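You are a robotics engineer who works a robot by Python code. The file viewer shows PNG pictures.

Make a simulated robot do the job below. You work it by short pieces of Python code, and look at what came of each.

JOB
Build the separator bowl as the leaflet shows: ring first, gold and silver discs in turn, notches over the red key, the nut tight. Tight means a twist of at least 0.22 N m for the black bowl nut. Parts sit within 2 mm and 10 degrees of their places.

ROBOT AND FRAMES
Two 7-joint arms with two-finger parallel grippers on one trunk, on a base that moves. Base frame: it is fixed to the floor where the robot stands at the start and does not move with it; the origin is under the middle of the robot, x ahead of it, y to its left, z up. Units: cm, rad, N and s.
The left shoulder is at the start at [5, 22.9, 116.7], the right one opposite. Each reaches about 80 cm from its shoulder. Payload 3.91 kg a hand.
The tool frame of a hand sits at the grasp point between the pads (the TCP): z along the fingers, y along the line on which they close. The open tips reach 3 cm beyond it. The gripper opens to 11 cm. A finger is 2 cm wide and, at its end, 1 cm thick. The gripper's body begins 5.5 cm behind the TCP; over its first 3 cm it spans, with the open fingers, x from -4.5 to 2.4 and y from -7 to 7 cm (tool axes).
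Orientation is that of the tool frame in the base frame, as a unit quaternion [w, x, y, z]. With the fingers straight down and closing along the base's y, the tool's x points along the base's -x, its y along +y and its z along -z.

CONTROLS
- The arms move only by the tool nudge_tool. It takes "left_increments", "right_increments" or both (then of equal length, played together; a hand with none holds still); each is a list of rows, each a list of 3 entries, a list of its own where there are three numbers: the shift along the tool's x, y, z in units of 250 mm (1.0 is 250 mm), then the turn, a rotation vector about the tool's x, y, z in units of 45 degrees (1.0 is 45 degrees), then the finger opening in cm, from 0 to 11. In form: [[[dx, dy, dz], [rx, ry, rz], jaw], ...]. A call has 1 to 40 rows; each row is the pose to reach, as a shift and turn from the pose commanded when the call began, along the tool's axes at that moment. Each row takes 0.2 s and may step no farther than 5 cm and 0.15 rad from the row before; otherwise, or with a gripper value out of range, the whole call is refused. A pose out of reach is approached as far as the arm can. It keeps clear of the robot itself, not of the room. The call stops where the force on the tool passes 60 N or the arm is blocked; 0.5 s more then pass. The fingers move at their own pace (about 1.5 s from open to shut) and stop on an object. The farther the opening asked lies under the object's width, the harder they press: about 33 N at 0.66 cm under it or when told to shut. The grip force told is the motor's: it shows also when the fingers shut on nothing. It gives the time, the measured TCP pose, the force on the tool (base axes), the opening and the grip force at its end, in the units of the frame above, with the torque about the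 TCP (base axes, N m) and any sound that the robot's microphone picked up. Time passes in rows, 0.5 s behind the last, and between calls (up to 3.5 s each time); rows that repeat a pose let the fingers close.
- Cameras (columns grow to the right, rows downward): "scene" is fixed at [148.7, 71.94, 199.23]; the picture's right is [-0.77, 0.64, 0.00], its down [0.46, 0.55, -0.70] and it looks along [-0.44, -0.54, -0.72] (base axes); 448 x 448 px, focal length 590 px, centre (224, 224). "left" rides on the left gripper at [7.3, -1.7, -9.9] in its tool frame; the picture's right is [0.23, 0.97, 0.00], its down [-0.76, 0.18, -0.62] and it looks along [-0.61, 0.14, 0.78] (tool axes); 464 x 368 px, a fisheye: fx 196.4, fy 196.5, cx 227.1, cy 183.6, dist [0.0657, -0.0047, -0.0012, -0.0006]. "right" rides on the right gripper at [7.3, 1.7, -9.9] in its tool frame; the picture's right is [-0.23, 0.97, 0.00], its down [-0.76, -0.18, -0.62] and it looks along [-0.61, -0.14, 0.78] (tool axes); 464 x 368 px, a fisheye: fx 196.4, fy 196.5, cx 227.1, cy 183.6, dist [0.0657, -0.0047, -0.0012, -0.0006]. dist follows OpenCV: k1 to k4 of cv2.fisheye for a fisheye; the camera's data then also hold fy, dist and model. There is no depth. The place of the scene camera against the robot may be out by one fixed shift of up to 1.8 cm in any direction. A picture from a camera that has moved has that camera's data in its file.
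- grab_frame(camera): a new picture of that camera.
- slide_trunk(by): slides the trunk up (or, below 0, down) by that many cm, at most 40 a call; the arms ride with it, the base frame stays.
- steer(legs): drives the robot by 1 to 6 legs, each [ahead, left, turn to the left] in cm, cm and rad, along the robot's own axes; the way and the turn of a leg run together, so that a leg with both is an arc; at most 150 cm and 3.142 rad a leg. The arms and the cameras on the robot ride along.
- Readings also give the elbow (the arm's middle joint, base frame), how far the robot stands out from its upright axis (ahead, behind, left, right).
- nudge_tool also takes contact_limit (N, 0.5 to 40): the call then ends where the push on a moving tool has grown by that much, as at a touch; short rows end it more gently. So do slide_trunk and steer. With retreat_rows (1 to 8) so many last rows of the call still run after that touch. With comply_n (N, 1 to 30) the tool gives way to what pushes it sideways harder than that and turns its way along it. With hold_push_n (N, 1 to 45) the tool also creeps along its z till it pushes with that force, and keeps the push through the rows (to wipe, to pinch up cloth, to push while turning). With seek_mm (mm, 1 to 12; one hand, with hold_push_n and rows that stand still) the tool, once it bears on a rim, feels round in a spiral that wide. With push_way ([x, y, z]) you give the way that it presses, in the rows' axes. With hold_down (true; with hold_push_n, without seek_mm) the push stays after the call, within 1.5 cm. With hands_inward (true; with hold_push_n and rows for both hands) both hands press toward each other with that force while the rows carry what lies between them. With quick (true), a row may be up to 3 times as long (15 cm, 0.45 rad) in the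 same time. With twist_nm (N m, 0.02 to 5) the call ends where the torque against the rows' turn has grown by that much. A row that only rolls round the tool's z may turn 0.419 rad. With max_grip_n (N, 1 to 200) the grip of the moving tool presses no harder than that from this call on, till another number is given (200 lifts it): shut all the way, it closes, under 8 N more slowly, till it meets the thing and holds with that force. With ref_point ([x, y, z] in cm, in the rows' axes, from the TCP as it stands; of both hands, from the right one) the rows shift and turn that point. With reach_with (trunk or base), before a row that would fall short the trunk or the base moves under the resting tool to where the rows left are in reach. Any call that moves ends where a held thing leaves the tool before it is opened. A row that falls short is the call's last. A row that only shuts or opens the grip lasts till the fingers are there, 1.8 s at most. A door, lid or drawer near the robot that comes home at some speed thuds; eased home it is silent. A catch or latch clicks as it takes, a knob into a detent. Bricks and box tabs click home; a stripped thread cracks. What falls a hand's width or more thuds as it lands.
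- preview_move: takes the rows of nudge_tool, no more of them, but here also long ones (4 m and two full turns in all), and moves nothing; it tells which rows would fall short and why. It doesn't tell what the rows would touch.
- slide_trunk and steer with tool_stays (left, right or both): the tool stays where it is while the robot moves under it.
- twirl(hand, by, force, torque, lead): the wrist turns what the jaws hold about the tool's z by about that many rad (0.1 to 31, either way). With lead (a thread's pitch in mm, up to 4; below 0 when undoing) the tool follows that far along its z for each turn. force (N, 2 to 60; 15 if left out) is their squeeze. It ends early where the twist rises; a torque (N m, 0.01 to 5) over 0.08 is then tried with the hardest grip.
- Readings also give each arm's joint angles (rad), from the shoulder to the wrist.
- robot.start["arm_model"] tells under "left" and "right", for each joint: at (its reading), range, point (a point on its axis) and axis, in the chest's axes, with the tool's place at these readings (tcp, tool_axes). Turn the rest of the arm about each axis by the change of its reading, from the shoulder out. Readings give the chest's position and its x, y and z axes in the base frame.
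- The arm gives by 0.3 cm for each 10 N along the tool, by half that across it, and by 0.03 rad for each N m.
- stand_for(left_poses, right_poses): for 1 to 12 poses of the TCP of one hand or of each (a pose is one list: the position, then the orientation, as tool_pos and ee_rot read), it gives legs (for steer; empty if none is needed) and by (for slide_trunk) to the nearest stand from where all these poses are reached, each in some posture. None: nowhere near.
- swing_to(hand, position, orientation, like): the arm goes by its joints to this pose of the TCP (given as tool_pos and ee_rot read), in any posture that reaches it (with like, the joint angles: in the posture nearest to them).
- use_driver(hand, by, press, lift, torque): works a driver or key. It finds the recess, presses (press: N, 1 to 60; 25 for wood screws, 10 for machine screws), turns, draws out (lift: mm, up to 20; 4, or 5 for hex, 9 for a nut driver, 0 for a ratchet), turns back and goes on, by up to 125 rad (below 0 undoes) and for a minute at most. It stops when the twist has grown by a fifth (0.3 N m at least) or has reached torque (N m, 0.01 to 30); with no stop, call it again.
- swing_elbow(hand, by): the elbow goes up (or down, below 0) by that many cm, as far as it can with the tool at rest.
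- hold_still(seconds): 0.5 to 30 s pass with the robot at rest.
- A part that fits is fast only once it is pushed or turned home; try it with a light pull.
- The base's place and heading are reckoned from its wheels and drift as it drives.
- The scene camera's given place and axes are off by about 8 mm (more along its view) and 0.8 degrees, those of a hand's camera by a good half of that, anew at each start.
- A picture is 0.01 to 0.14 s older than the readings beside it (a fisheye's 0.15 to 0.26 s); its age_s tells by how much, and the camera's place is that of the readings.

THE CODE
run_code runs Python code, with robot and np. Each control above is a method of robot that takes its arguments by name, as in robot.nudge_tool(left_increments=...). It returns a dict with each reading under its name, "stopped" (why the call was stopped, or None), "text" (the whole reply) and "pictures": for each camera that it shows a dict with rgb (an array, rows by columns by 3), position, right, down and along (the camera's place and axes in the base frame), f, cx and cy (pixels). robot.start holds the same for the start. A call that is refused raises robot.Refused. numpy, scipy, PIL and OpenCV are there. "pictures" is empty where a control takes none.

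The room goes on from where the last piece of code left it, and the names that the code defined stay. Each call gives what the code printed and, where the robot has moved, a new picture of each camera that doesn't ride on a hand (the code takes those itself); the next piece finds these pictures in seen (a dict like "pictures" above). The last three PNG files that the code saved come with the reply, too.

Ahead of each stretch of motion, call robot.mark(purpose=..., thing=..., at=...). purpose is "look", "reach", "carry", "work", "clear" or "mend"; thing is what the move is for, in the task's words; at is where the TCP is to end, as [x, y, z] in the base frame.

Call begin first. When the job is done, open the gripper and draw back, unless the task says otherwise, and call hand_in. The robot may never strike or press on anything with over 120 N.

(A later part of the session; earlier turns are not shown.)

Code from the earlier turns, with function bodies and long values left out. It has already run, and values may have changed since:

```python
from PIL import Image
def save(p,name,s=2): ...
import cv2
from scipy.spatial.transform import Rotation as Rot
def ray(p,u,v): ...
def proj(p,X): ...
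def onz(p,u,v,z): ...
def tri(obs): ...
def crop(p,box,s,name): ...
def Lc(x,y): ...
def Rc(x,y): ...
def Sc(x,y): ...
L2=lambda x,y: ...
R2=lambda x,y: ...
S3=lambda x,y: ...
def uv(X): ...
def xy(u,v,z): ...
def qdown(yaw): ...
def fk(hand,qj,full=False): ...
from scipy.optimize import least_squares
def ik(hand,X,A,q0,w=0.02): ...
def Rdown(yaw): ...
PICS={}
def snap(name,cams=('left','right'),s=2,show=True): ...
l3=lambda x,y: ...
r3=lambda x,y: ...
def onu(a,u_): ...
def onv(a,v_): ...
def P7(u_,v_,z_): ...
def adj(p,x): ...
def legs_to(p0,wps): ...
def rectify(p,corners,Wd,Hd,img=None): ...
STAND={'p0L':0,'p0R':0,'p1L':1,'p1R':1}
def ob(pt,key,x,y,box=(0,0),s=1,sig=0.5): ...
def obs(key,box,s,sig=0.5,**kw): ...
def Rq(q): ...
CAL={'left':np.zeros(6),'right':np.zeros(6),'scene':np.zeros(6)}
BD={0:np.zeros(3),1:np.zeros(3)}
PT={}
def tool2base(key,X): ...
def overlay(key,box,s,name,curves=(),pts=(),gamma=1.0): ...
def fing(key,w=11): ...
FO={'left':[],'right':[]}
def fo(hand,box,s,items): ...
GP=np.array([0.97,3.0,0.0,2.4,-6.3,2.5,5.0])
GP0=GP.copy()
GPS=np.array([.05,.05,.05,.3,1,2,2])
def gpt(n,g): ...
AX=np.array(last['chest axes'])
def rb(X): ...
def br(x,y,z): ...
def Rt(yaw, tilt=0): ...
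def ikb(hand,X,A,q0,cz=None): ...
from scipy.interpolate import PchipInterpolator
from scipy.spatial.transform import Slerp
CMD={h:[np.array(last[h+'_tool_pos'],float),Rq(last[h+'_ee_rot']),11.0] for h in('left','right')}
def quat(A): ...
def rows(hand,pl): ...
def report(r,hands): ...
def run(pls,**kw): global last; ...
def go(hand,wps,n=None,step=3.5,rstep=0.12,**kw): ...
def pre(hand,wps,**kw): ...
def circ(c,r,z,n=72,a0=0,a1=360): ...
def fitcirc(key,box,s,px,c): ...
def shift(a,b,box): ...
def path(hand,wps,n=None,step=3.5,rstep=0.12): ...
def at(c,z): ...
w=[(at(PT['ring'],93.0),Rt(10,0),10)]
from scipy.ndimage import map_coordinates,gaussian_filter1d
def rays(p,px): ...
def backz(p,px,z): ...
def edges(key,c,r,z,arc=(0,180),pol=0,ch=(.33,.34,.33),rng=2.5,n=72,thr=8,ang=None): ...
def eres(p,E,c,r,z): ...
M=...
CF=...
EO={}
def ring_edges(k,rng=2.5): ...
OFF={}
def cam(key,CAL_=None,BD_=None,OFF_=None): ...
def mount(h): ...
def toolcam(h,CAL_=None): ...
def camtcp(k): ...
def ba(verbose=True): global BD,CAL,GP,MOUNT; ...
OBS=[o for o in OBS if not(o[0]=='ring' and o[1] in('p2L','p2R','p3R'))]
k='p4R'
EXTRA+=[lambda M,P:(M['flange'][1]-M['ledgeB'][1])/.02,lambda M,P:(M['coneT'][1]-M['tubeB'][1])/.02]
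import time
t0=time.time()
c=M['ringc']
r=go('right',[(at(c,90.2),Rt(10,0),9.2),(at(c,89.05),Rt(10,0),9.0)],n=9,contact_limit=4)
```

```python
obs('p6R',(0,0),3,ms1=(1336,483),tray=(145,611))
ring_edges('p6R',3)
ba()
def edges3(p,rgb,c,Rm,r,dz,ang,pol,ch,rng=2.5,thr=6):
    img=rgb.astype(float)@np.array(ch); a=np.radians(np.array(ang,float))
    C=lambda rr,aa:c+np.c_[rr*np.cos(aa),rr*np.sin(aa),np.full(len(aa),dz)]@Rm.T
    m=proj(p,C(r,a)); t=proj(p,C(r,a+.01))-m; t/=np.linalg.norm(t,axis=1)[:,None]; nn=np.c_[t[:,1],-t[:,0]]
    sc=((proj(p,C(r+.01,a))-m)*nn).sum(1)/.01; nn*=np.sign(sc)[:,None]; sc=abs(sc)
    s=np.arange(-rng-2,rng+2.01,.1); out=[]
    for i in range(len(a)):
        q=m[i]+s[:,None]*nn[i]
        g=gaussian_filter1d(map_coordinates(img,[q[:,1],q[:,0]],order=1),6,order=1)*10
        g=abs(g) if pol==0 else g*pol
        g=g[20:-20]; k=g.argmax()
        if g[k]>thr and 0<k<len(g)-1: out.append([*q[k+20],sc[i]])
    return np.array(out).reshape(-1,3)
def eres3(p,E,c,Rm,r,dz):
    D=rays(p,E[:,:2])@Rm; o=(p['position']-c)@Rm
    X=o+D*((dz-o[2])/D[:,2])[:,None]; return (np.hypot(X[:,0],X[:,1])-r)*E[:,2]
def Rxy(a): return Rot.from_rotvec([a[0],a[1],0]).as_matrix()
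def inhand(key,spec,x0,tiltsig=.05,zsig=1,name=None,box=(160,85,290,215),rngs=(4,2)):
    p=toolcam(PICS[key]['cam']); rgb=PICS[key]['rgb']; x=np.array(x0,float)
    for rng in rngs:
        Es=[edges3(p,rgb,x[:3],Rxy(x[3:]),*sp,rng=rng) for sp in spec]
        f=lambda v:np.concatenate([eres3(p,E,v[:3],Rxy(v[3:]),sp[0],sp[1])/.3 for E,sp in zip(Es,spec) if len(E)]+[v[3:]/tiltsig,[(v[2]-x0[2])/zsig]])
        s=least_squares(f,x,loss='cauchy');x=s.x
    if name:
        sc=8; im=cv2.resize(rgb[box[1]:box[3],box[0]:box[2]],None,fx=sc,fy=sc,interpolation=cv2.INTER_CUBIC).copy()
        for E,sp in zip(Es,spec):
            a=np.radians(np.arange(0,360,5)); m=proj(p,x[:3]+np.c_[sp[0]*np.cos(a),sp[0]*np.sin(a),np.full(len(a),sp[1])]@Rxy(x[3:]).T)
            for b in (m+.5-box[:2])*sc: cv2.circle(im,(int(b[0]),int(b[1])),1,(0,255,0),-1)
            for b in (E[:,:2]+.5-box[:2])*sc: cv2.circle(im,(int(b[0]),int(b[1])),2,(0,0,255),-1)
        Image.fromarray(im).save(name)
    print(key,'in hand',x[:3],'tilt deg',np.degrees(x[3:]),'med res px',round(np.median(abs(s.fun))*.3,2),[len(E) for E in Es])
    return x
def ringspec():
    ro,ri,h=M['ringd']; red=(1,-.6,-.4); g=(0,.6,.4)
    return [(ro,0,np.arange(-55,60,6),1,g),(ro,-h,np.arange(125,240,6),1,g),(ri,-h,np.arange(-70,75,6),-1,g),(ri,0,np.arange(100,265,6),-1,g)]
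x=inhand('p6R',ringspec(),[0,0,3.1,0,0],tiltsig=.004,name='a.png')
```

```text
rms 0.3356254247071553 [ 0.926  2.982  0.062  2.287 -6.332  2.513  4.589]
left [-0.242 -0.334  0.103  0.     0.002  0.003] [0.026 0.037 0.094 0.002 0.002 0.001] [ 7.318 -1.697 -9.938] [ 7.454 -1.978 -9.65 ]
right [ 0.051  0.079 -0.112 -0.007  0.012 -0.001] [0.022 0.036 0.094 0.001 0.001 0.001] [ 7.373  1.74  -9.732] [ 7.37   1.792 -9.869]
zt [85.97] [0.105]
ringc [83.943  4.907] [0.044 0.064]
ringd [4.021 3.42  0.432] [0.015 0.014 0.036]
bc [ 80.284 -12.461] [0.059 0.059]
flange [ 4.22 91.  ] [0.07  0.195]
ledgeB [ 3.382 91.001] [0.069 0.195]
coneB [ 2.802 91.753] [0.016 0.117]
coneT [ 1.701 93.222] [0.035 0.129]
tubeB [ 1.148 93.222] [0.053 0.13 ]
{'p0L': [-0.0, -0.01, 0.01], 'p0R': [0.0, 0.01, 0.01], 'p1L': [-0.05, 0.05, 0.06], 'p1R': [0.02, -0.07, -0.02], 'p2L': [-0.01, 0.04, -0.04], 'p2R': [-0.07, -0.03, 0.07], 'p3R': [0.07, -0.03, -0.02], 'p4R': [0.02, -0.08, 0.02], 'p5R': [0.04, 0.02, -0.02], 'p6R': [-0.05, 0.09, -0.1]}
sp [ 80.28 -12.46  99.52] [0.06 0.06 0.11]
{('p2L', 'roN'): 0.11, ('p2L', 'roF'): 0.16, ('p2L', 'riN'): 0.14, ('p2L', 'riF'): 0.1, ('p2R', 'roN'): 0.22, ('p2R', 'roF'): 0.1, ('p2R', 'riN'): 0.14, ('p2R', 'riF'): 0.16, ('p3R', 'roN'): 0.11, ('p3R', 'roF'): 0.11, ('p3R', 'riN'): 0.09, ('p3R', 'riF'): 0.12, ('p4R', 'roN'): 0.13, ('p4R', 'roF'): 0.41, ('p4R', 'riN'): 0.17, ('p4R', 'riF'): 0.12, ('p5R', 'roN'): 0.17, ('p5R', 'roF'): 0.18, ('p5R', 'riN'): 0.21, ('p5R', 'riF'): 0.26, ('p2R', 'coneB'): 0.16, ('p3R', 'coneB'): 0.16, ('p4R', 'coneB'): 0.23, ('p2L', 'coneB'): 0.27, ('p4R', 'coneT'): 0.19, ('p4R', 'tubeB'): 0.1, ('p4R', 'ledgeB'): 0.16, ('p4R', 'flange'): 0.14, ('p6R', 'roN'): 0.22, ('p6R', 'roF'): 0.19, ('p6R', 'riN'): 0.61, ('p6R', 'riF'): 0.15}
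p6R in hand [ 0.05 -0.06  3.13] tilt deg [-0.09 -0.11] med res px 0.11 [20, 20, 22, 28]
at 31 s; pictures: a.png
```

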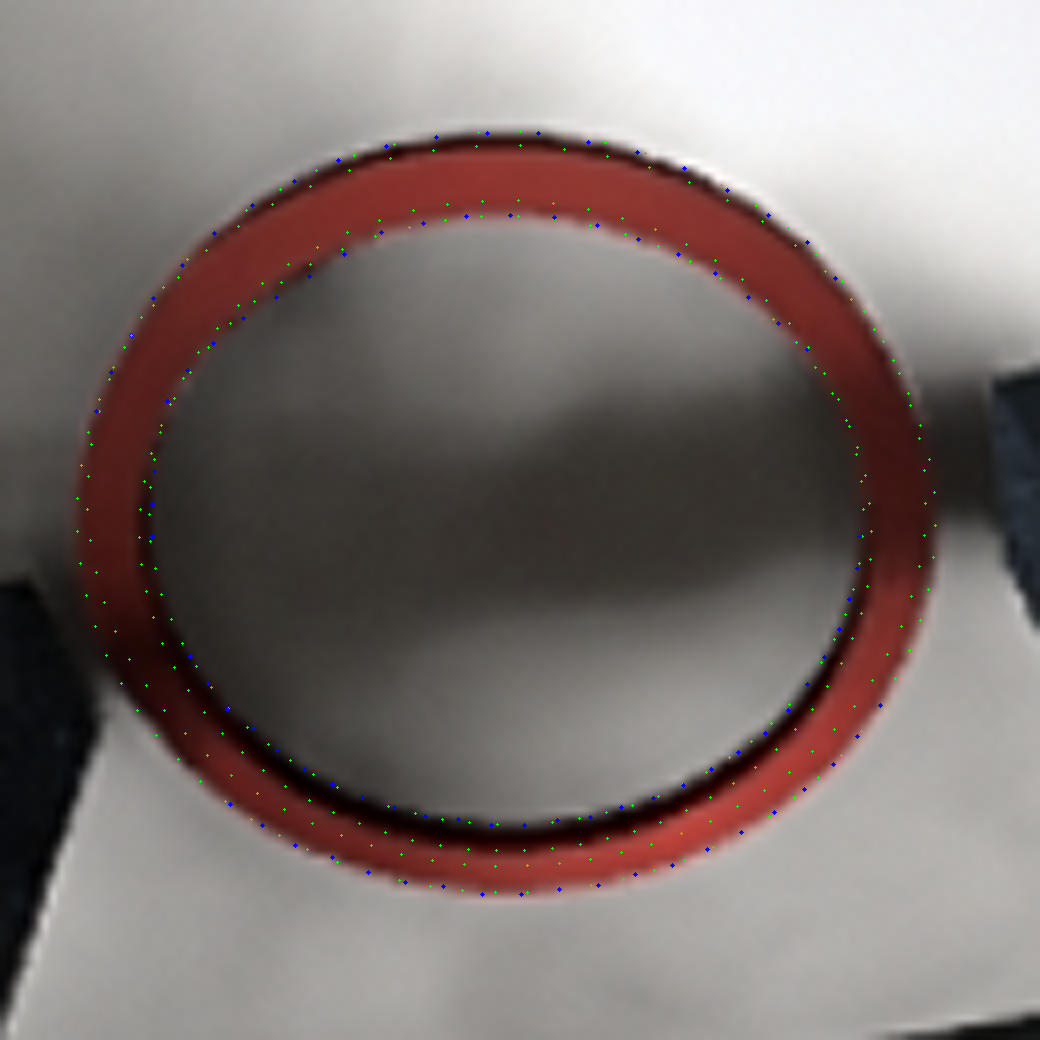

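```python
def grip(hand,j,**kw):
    X,A,_=CMD[hand]; return run({hand:[(X,A,j)]},**kw)
r=grip('right',0,max_grip_n=12)
if 7.5<r['right_width']<8.3:
    b=M['bc']; robot.mark(purpose='carry',thing='ring',at=at(b,94.5).tolist())
    A=Rt(10,0)
    go('right',[(at(c,92),A,0),(at(c*.6+b*.4,102.5),A,0),(at(b,104.3),A,0)],step=3)
    snap('p7',('right',),s=3)
    x=inhand('p7R',ringspec(),[0,0,3.1,0,0],name='a.png')
```

```text
right at [ 50.21 -14.4   89.05] err [0.06 0.04 0.01] rot err deg [ 0.18  0.14 -0.04] F [-0.7   0.64 -0.1 ] T [-0.03  0.01  0.01] w 7.91 10.0 j [1.332, 0.499, -1.777, 1.401, -1.73, 1.223, -2.361] elbow [ 32.13 -36.26 118.42]
t 32.3 chest [91.38, -46.62, 125.57] stopped None ['stops so far: 1']
right at [ 35.59  -3.93 104.2 ] err [-0.19  0.06 -0.1 ] rot err deg [-0.16  0.02 -0.04] F [-0.27 -1.09  0.9 ] T [ 0.03 -0.03 -0.02] w 7.91 9.9 j [1.587, 0.419, -1.67, 2.009, -1.595, 1.482, -1.723] elbow [ 34.18 -33.82 125.94]
t 35.2 chest [91.37, -46.62, 125.6] stopped None ['stops so far: 1']
p7R in hand [0.07 0.02 3.02] tilt deg [-0.17  0.11] med res px 0.11 [20, 20, 22, 28]
at 35 s; pictures: scene, p7R.png, a.png
```

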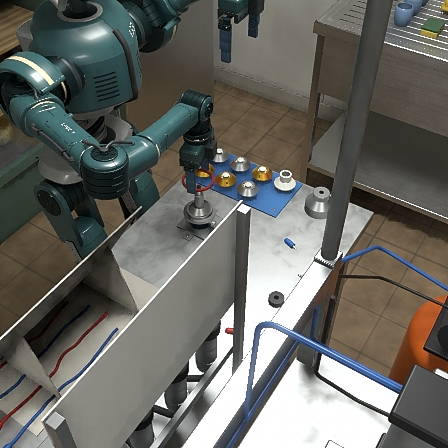

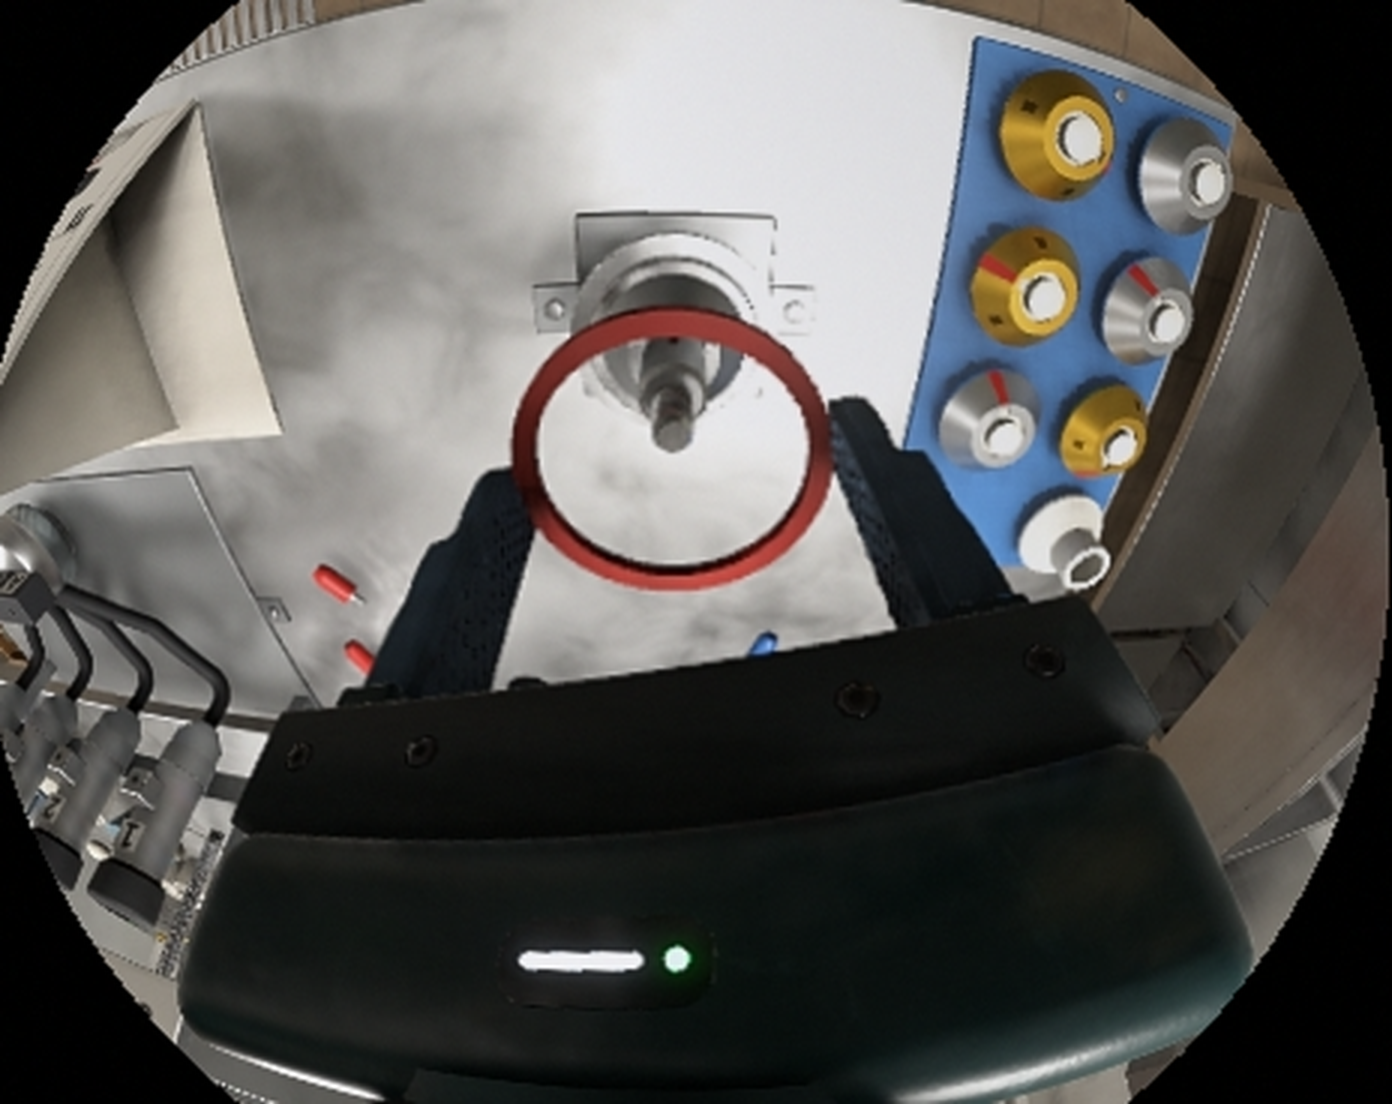

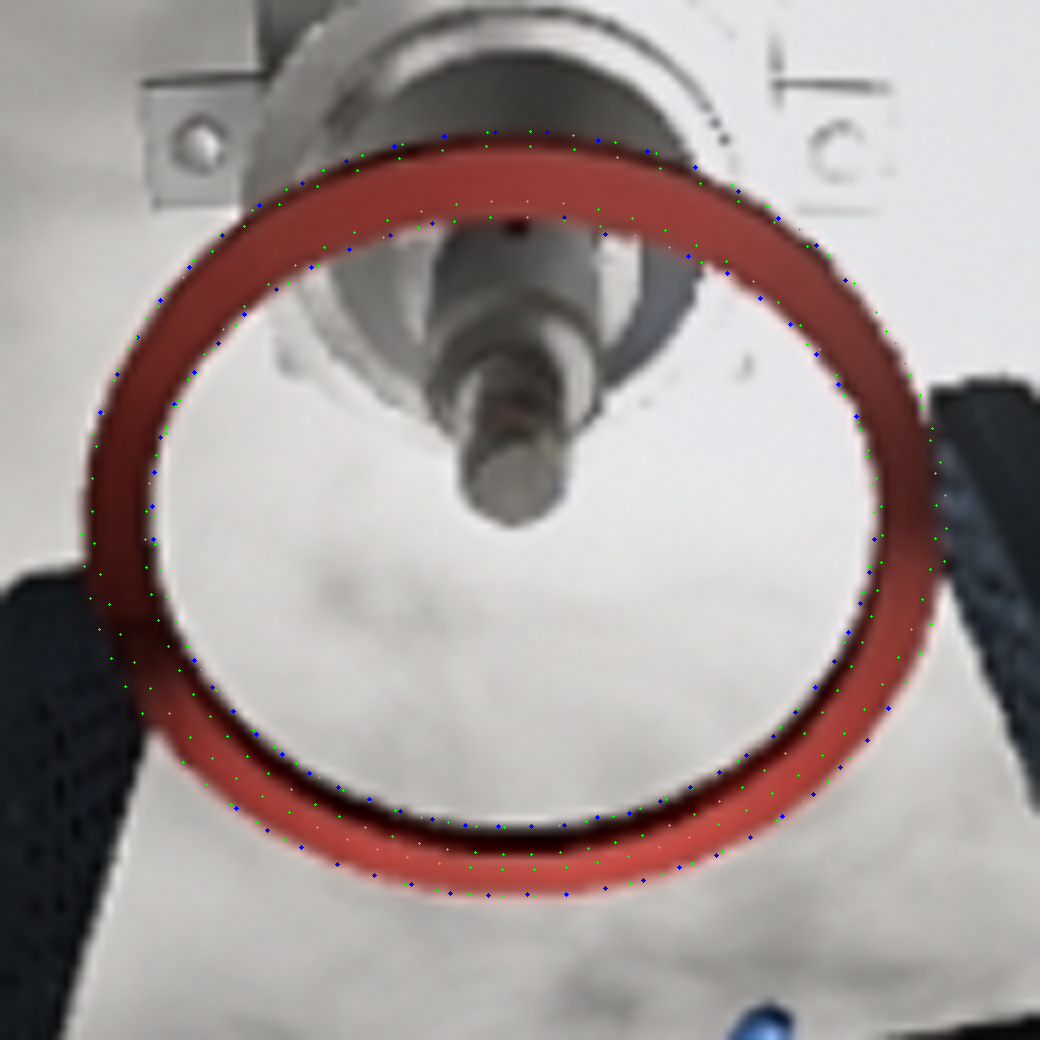

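```python
obs('p7R',(160,85),8,sp=(513,483),tab1=(201,146),tab2=(838,154))
obs('p7R',(0,0),3,ms2=(1120,95),mcC=(977,38),plC=(579,215),plA=(775,218),tray=(275,612))
EO['p7R','coneB']=edges('p7R',*CF['coneB'](M),ang=np.r_[-40:41:10,-130:-104:10,105:130:10],pol=1)
ba(False); print(M['bc'],PT['sp'],M['coneB'])
xr=x.copy(); b=M['bc']; A=Rt(10,0)
go('right',[(at(b,95.6)-A@[xr[0],xr[1],0],A,0)],step=2)
snap('p8',('right',),s=3)
x=inhand('p8R',ringspec(),xr,name='a.png')
crop(PICS['p8R'],(160,85,290,235),8,'b.png')
```

```text
[ 80.31 -12.49] [ 80.3  -12.49  99.52] [ 2.81 91.78]
right at [35.79 -4.17 95.68] err [-0.03 -0.17  0.08] rot err deg [ 0.02  0.16 -0.04] F [ 0.7   0.34 -0.9 ] T [ 0.02 -0.04 -0.01] w 7.91 9.9 j [1.436, 0.401, -1.794, 1.943, -1.787, 1.363, -1.738] elbow [ 34.16 -33.33 121.51]
t 37.1 chest [91.38, -46.62, 125.6] stopped None ['stops so far: 1']
p8R in hand [0.09 0.02 2.98] tilt deg [-0.17  0.16] med res px 0.1 [17, 16, 9, 20]
at 37 s; pictures: scene, p8R.png, a.png, b.png
```

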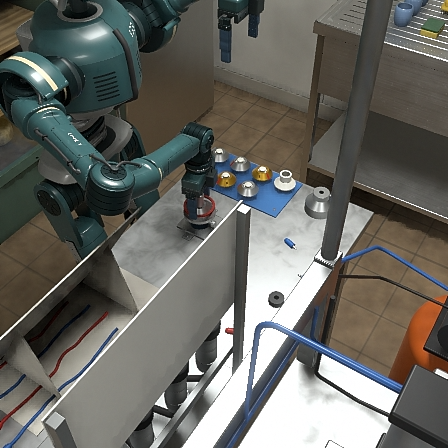

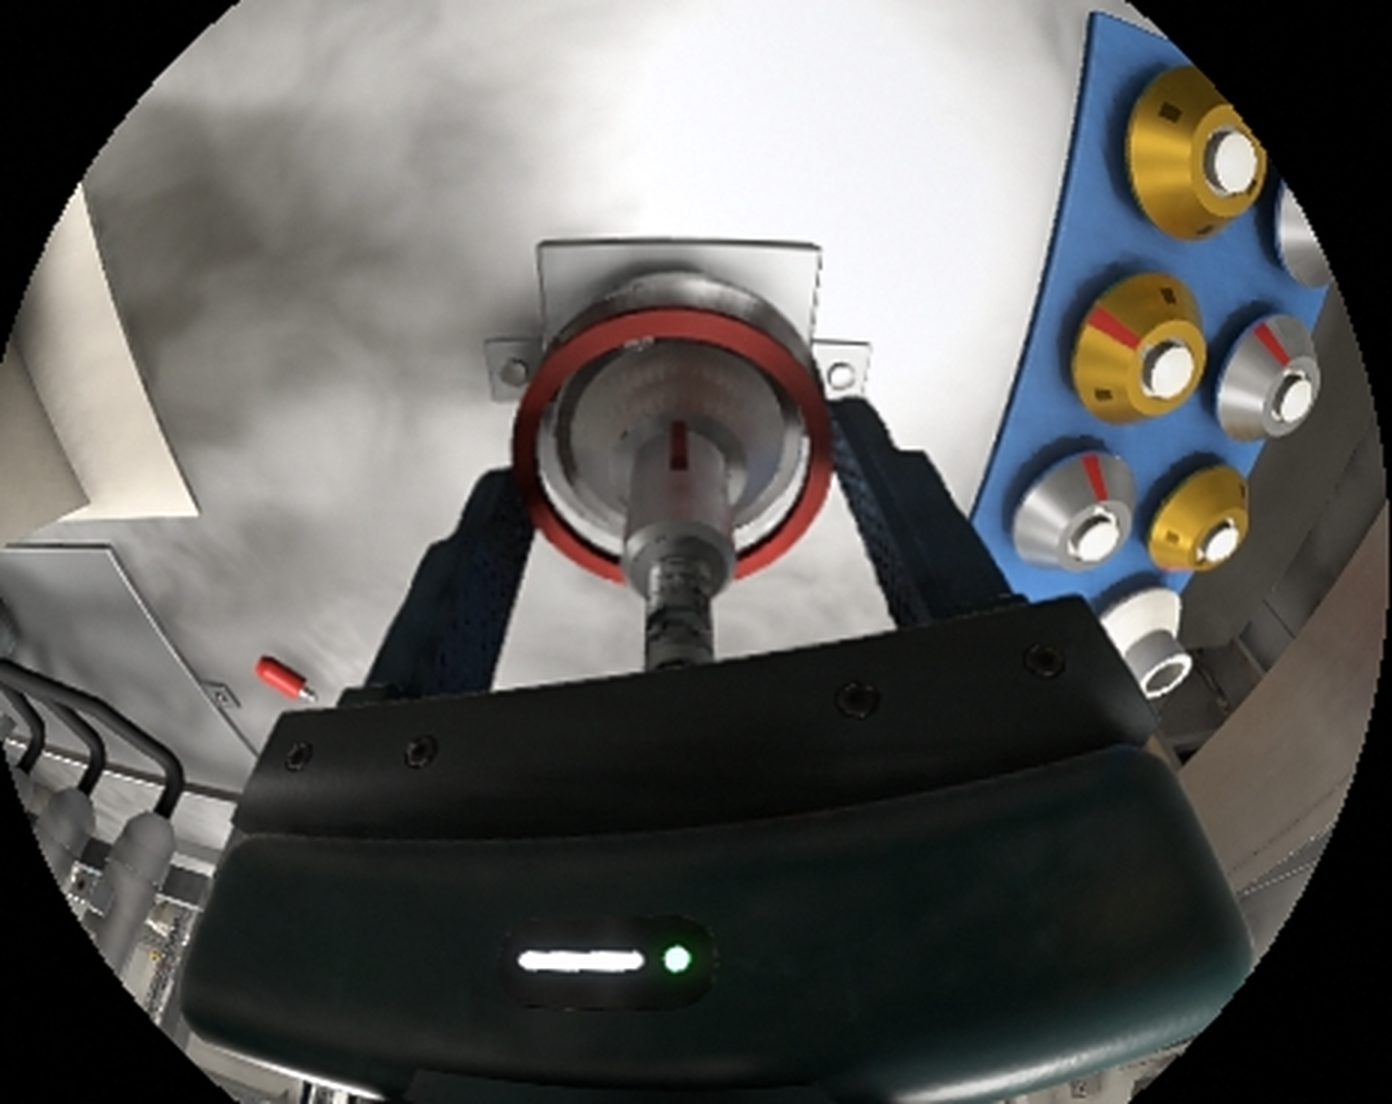

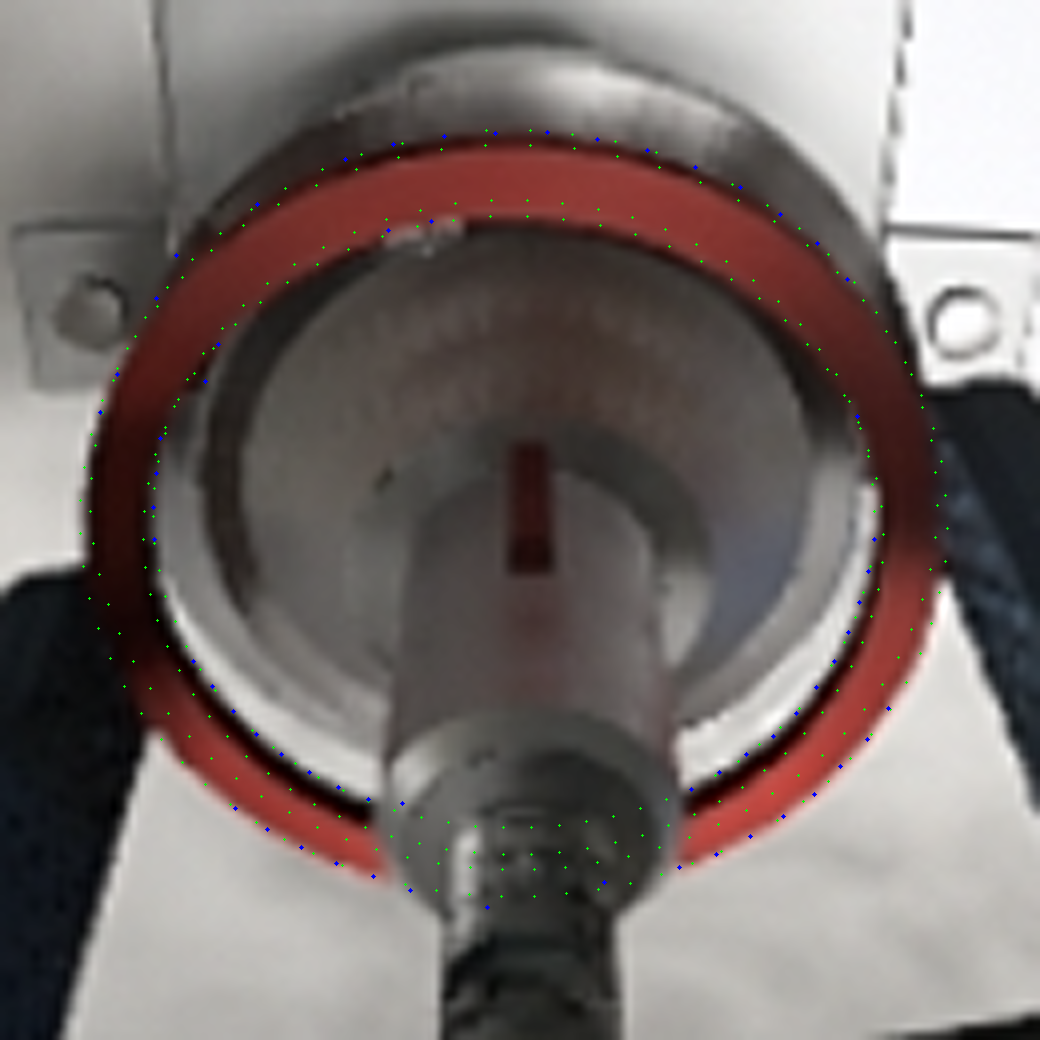

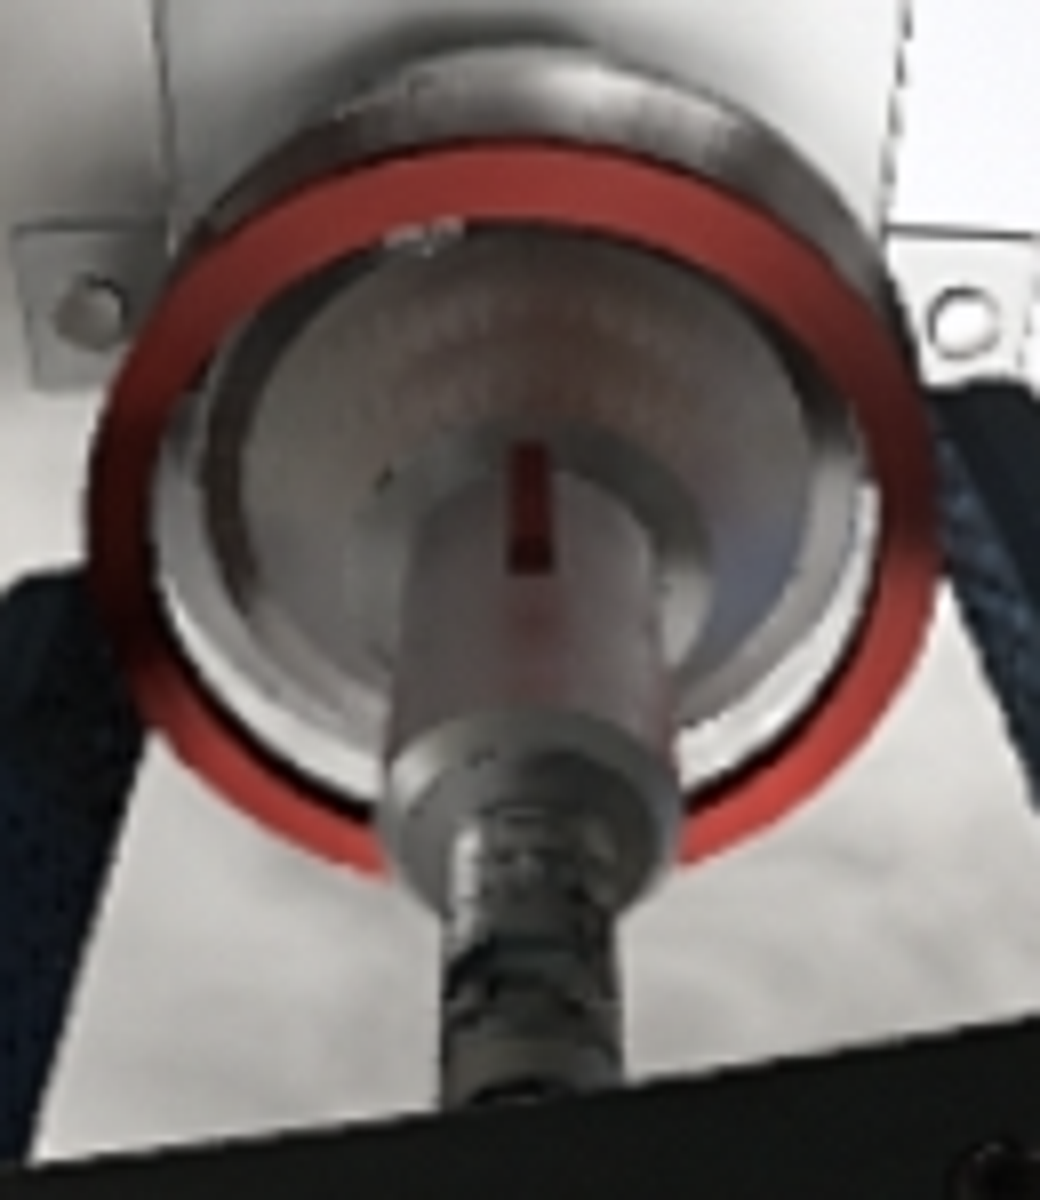

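```python
obs('p8R',(160,85),8,tab1=(89,314),tab2=(964,324),keyB=(530,442),keyT=(530,541))
obs('p8R',(0,0),3,plC=(538,244),plA=(821,248),mcC=(1093,12),tray=(223,697))
k='p8R'
EO[k,'coneB']=edges(k,*CF['coneB'](M),arc=(25,130),pol=0,rng=2,thr=4,n=48)
EO[k,'flange']=edges(k,*CF['flange'](M),arc=(110,140),pol=1,rng=2.5,n=72)
ba(False); print(M['bc'],M['coneB'],M['flange'],M['ledgeB'],(PT['tab1']+PT['tab2'])/2,OFF[k])
def toolpose(k):
    p=cam(k); t=toolcam(PICS[k]['cam']); A=np.c_[p['right'],p['down'],p['along']]@np.c_[t['right'],t['down'],t['along']].T
    return p['position']-A@t['position'],A
Xt,At=toolpose(k); print('tool',rb(Xt),'cmd',rb(CMD['right'][0]),'ring',rb(Xt+At@x[:3]),'bowl',rb(at(M['bc'],0)))
overlay(k,(160,85,290,235),8,'a.png',[circ(*CF[n](M)) for n in('flange','ledgeB','coneB','coneT','tubeB')]+[circ(M['bc'],1.15,z) for z in(96.3,)])
for n,px,z in(('keyB',(530,442),M['coneT'][1]),('keyBl',(511,442),M['coneT'][1]),('keyBr',(549,442),M['coneT'][1])):
    d=rb(backz(cam(k),[[160+px[0]/8-.5,85+px[1]/8-.5]],z)[0])-rb(at(M['bc'],0)); print(n,d,np.hypot(*d[:2]),np.degrees(np.arctan2(d[1],d[0])))
print('keyT',[ (z,np.linalg.norm(backz(cam(k),[[160+530/8-.5,85+y/8-.5] for y in (541,574,706)],z)[:,:2]-M['bc'],axis=1)) for z in(94.5,95,95.5,96,96.5,97)])
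d=rb(PT['tab2'])-rb(PT['tab1']);print('tabs dir',np.degrees(np.arctan2(d[1],d[0])));d=rb(PT['plA'])-rb(PT['plC']);print('plate dir',np.degrees(np.arctan2(d[1],d[0])))
overlay('p4R',(235,5,355,130),9,'b.png',[circ(*CF[n](M)) for n in('flange','ledgeB','coneB','coneT','tubeB')]+[circ(M['bc'],3.3,M['coneB'][1])])
```

```text
[ 80.32 -12.51] [ 2.82 91.81] [ 4.2  90.98] [ 3.36 90.98] [ 80.35 -12.53  86.61] [ 0.02  0.04  0.02  0.    0.   -0.  ]
tool [35.84 -4.14 95.66] cmd [35.82 -4.   95.6 ] ring [35.74 -4.14 92.68] bowl [35.7 -4.  -0. ]
keyB [-1.38  0.09 93.26] 1.3794759915235022 176.1947813671641
keyBl [-1.38 -0.07 93.26] 1.3868617821129228 -177.01307363996796
keyBr [-1.37  0.26 93.26] 1.3917858966568986 169.42636264697583
keyT [(94.5, array([1.12, 0.81, 0.52])), (95, array([1.41, 1.11, 0.16])), (95.5, array([1.69, 1.41, 0.2 ])), (96, array([1.98, 1.71, 0.56])), (96.5, array([2.26, 2.01, 0.92])), (97, array([2.55, 2.31, 1.28]))]
tabs dir 86.47312336582971
plate dir 86.39037562109802
at 37 s; pictures: a.png, b.png
```

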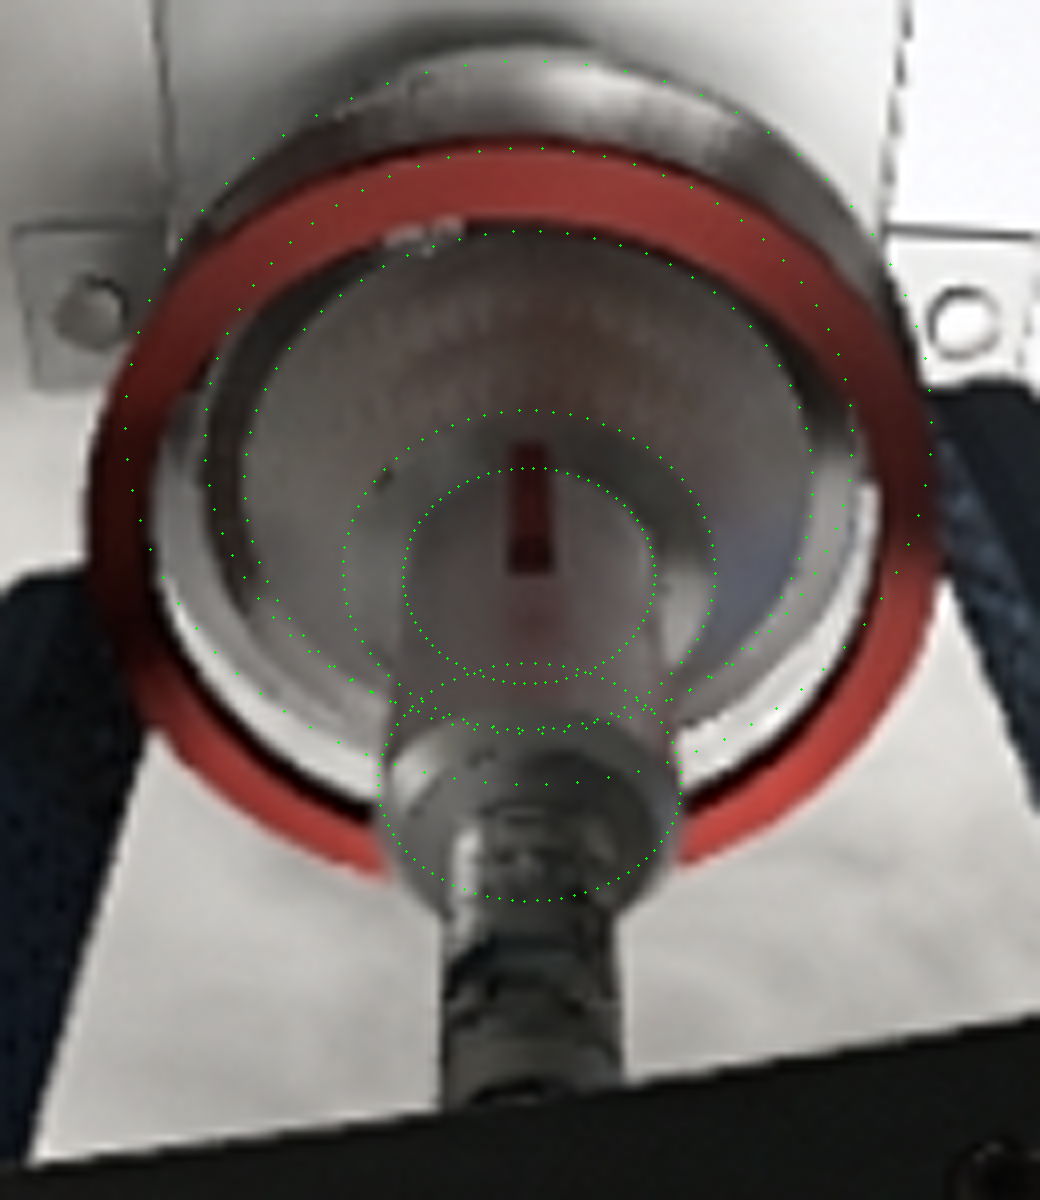

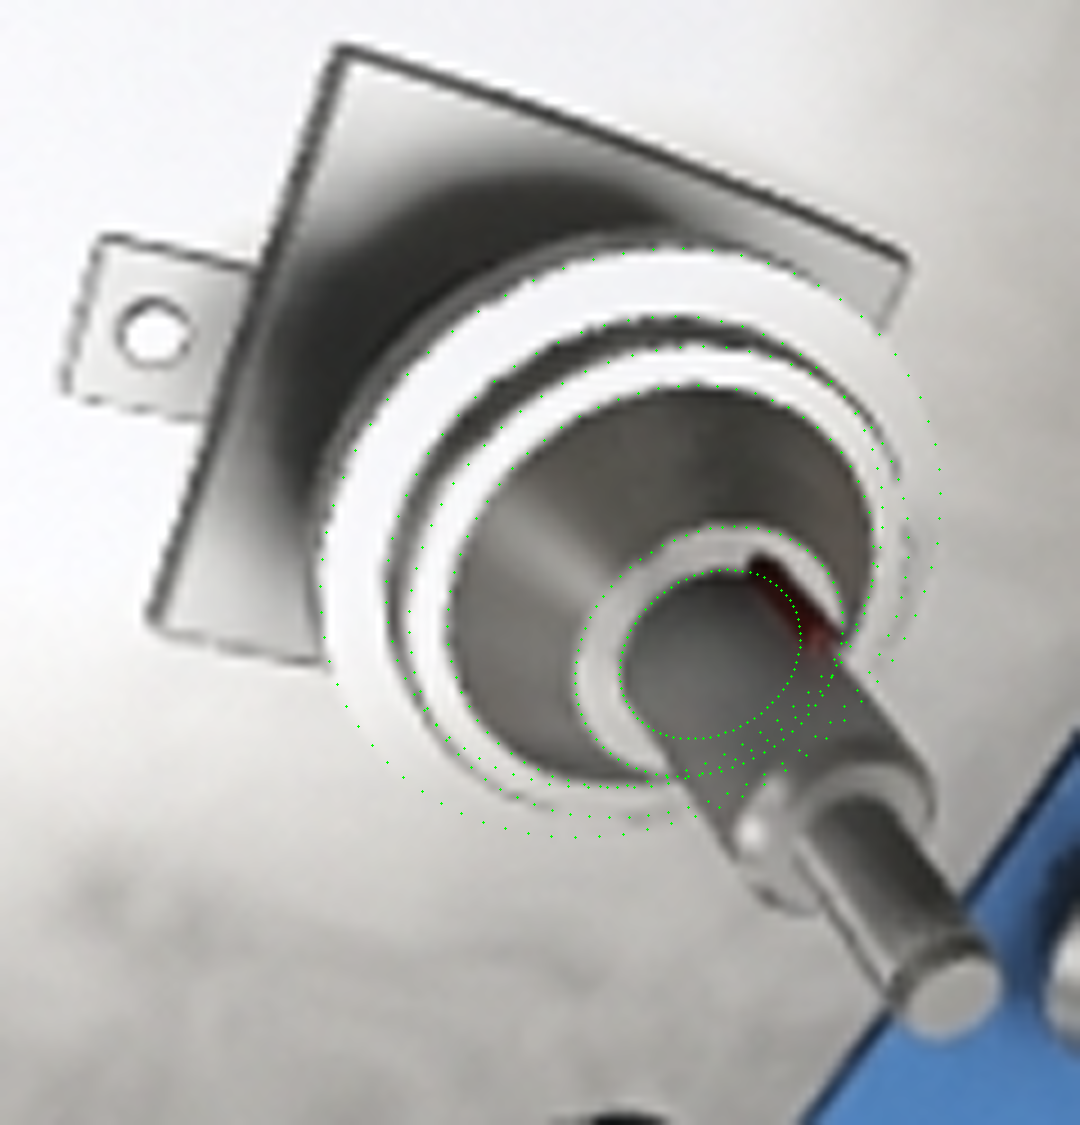

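```python
def dv(x,y,z): return AX.T@np.array([x,y,z],float)
X,A,_=CMD['right']; X1=X+dv(-.04,.13,0)
r=go('right',[(at(X1,95.1),A,0),(at(X1,94.1),A,0)],n=8,contact_limit=3)
snap('p9',('right',),s=3,show=False)
x=inhand('p9R',ringspec(),xr)
overlay('p9R',(160,85,290,235),8,'a.png',[circ(*CF[n](M)) for n in('flange','coneB')])
```

```text
right at [35.79 -4.08 94.16] err [ 0.02 -0.22  0.06] rot err deg [ 0.02  0.16 -0.04] F [-0.1   0.26  0.3 ] T [-0.02 -0.   -0.03] w 7.91 9.6 j [1.41, 0.391, -1.813, 1.92, -1.819, 1.34, -1.74] elbow [ 34.01 -33.3  120.76]
t 38.9 chest [91.38, -46.62, 125.6] stopped None ['stops so far: 1']
p9R in hand [0.08 0.03 2.88] tilt deg [-0.37  2.43] med res px 0.23 [18, 13, 25, 7]
at 39 s; pictures: scene, a.png
```

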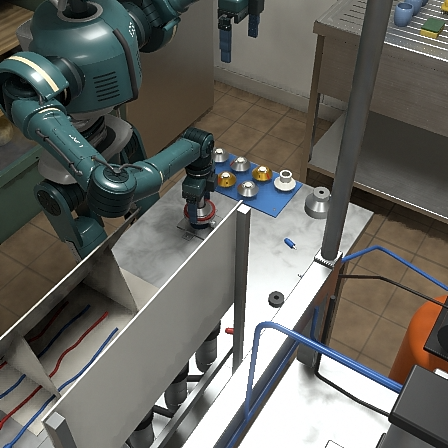

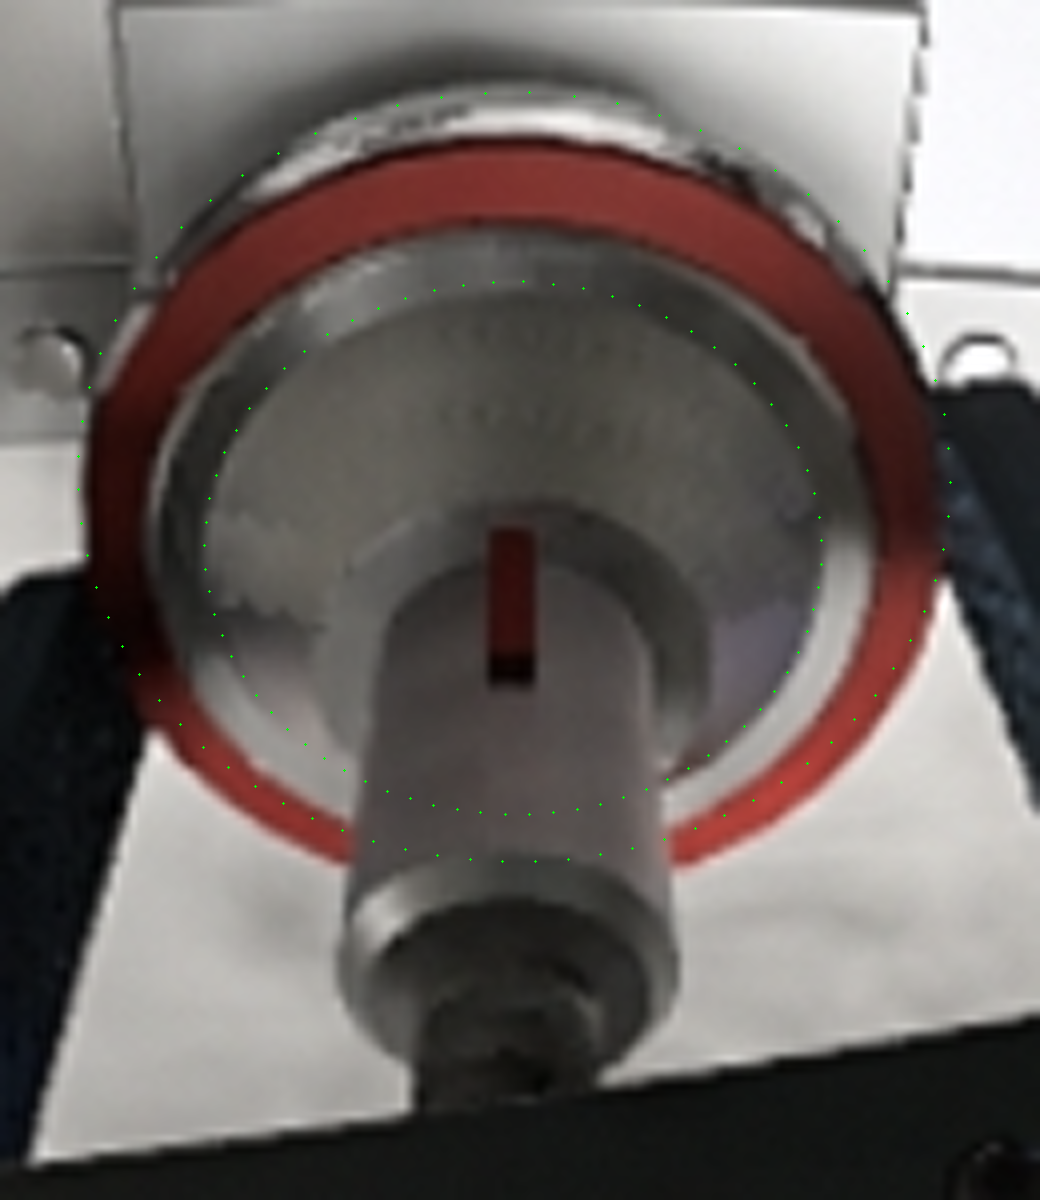

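```python
X,A,_=CMD['right']
robot.mark(purpose='clear',thing='ring',at=br(51,-19,106).tolist())
grip('right',9.0)
go('right',[(at(X,104),A,9.0)],step=2.5)
snap('p10',('right',),s=3)
x=inhand('p10R',ringspec(),[0,0,13.0,0,0],name='a.png',box=(170,60,280,165))
Xt,At=toolpose('p10R');print(rb(Xt+At@x[:3]))
crop(seen['scene'],(172,180,232,246),14,'b.png')
```

```text
right at [35.79 -4.08 94.17] err [ 0.02 -0.22  0.07] rot err deg [ 0.02  0.16 -0.04] F [ 0.51 -0.56 -0.6 ] T [-0.03 -0.01  0.02] w 9.02 0.0 j [1.41, 0.391, -1.813, 1.92, -1.819, 1.34, -1.74] elbow [ 34.01 -33.3  120.76]
t 39.5 chest [91.38, -46.62, 125.6] stopped None ['stops so far: 1']
right at [ 35.9   -3.93 103.94] err [ 0.12 -0.07 -0.06] rot err deg [-0.07  0.09 -0.2 ] F [-0.61 -0.38 -0.8 ] T [-0.05  0.02  0.03] w 9.02 0.0 j [1.587, 0.417, -1.674, 2.002, -1.597, 1.477, -1.73] elbow [ 34.57 -33.79 126.15]
t 41.3 chest [91.37, -46.62, 125.62] stopped None ['stops so far: 1']
p10R in hand [ 0.03 -0.04 12.63] tilt deg [-1.62  4.64] med res px 0.36 [19, 17, 25, 24]
[35.81 -3.89 91.46]
at 41 s; pictures: scene, p10R.png, a.png, b.png
```

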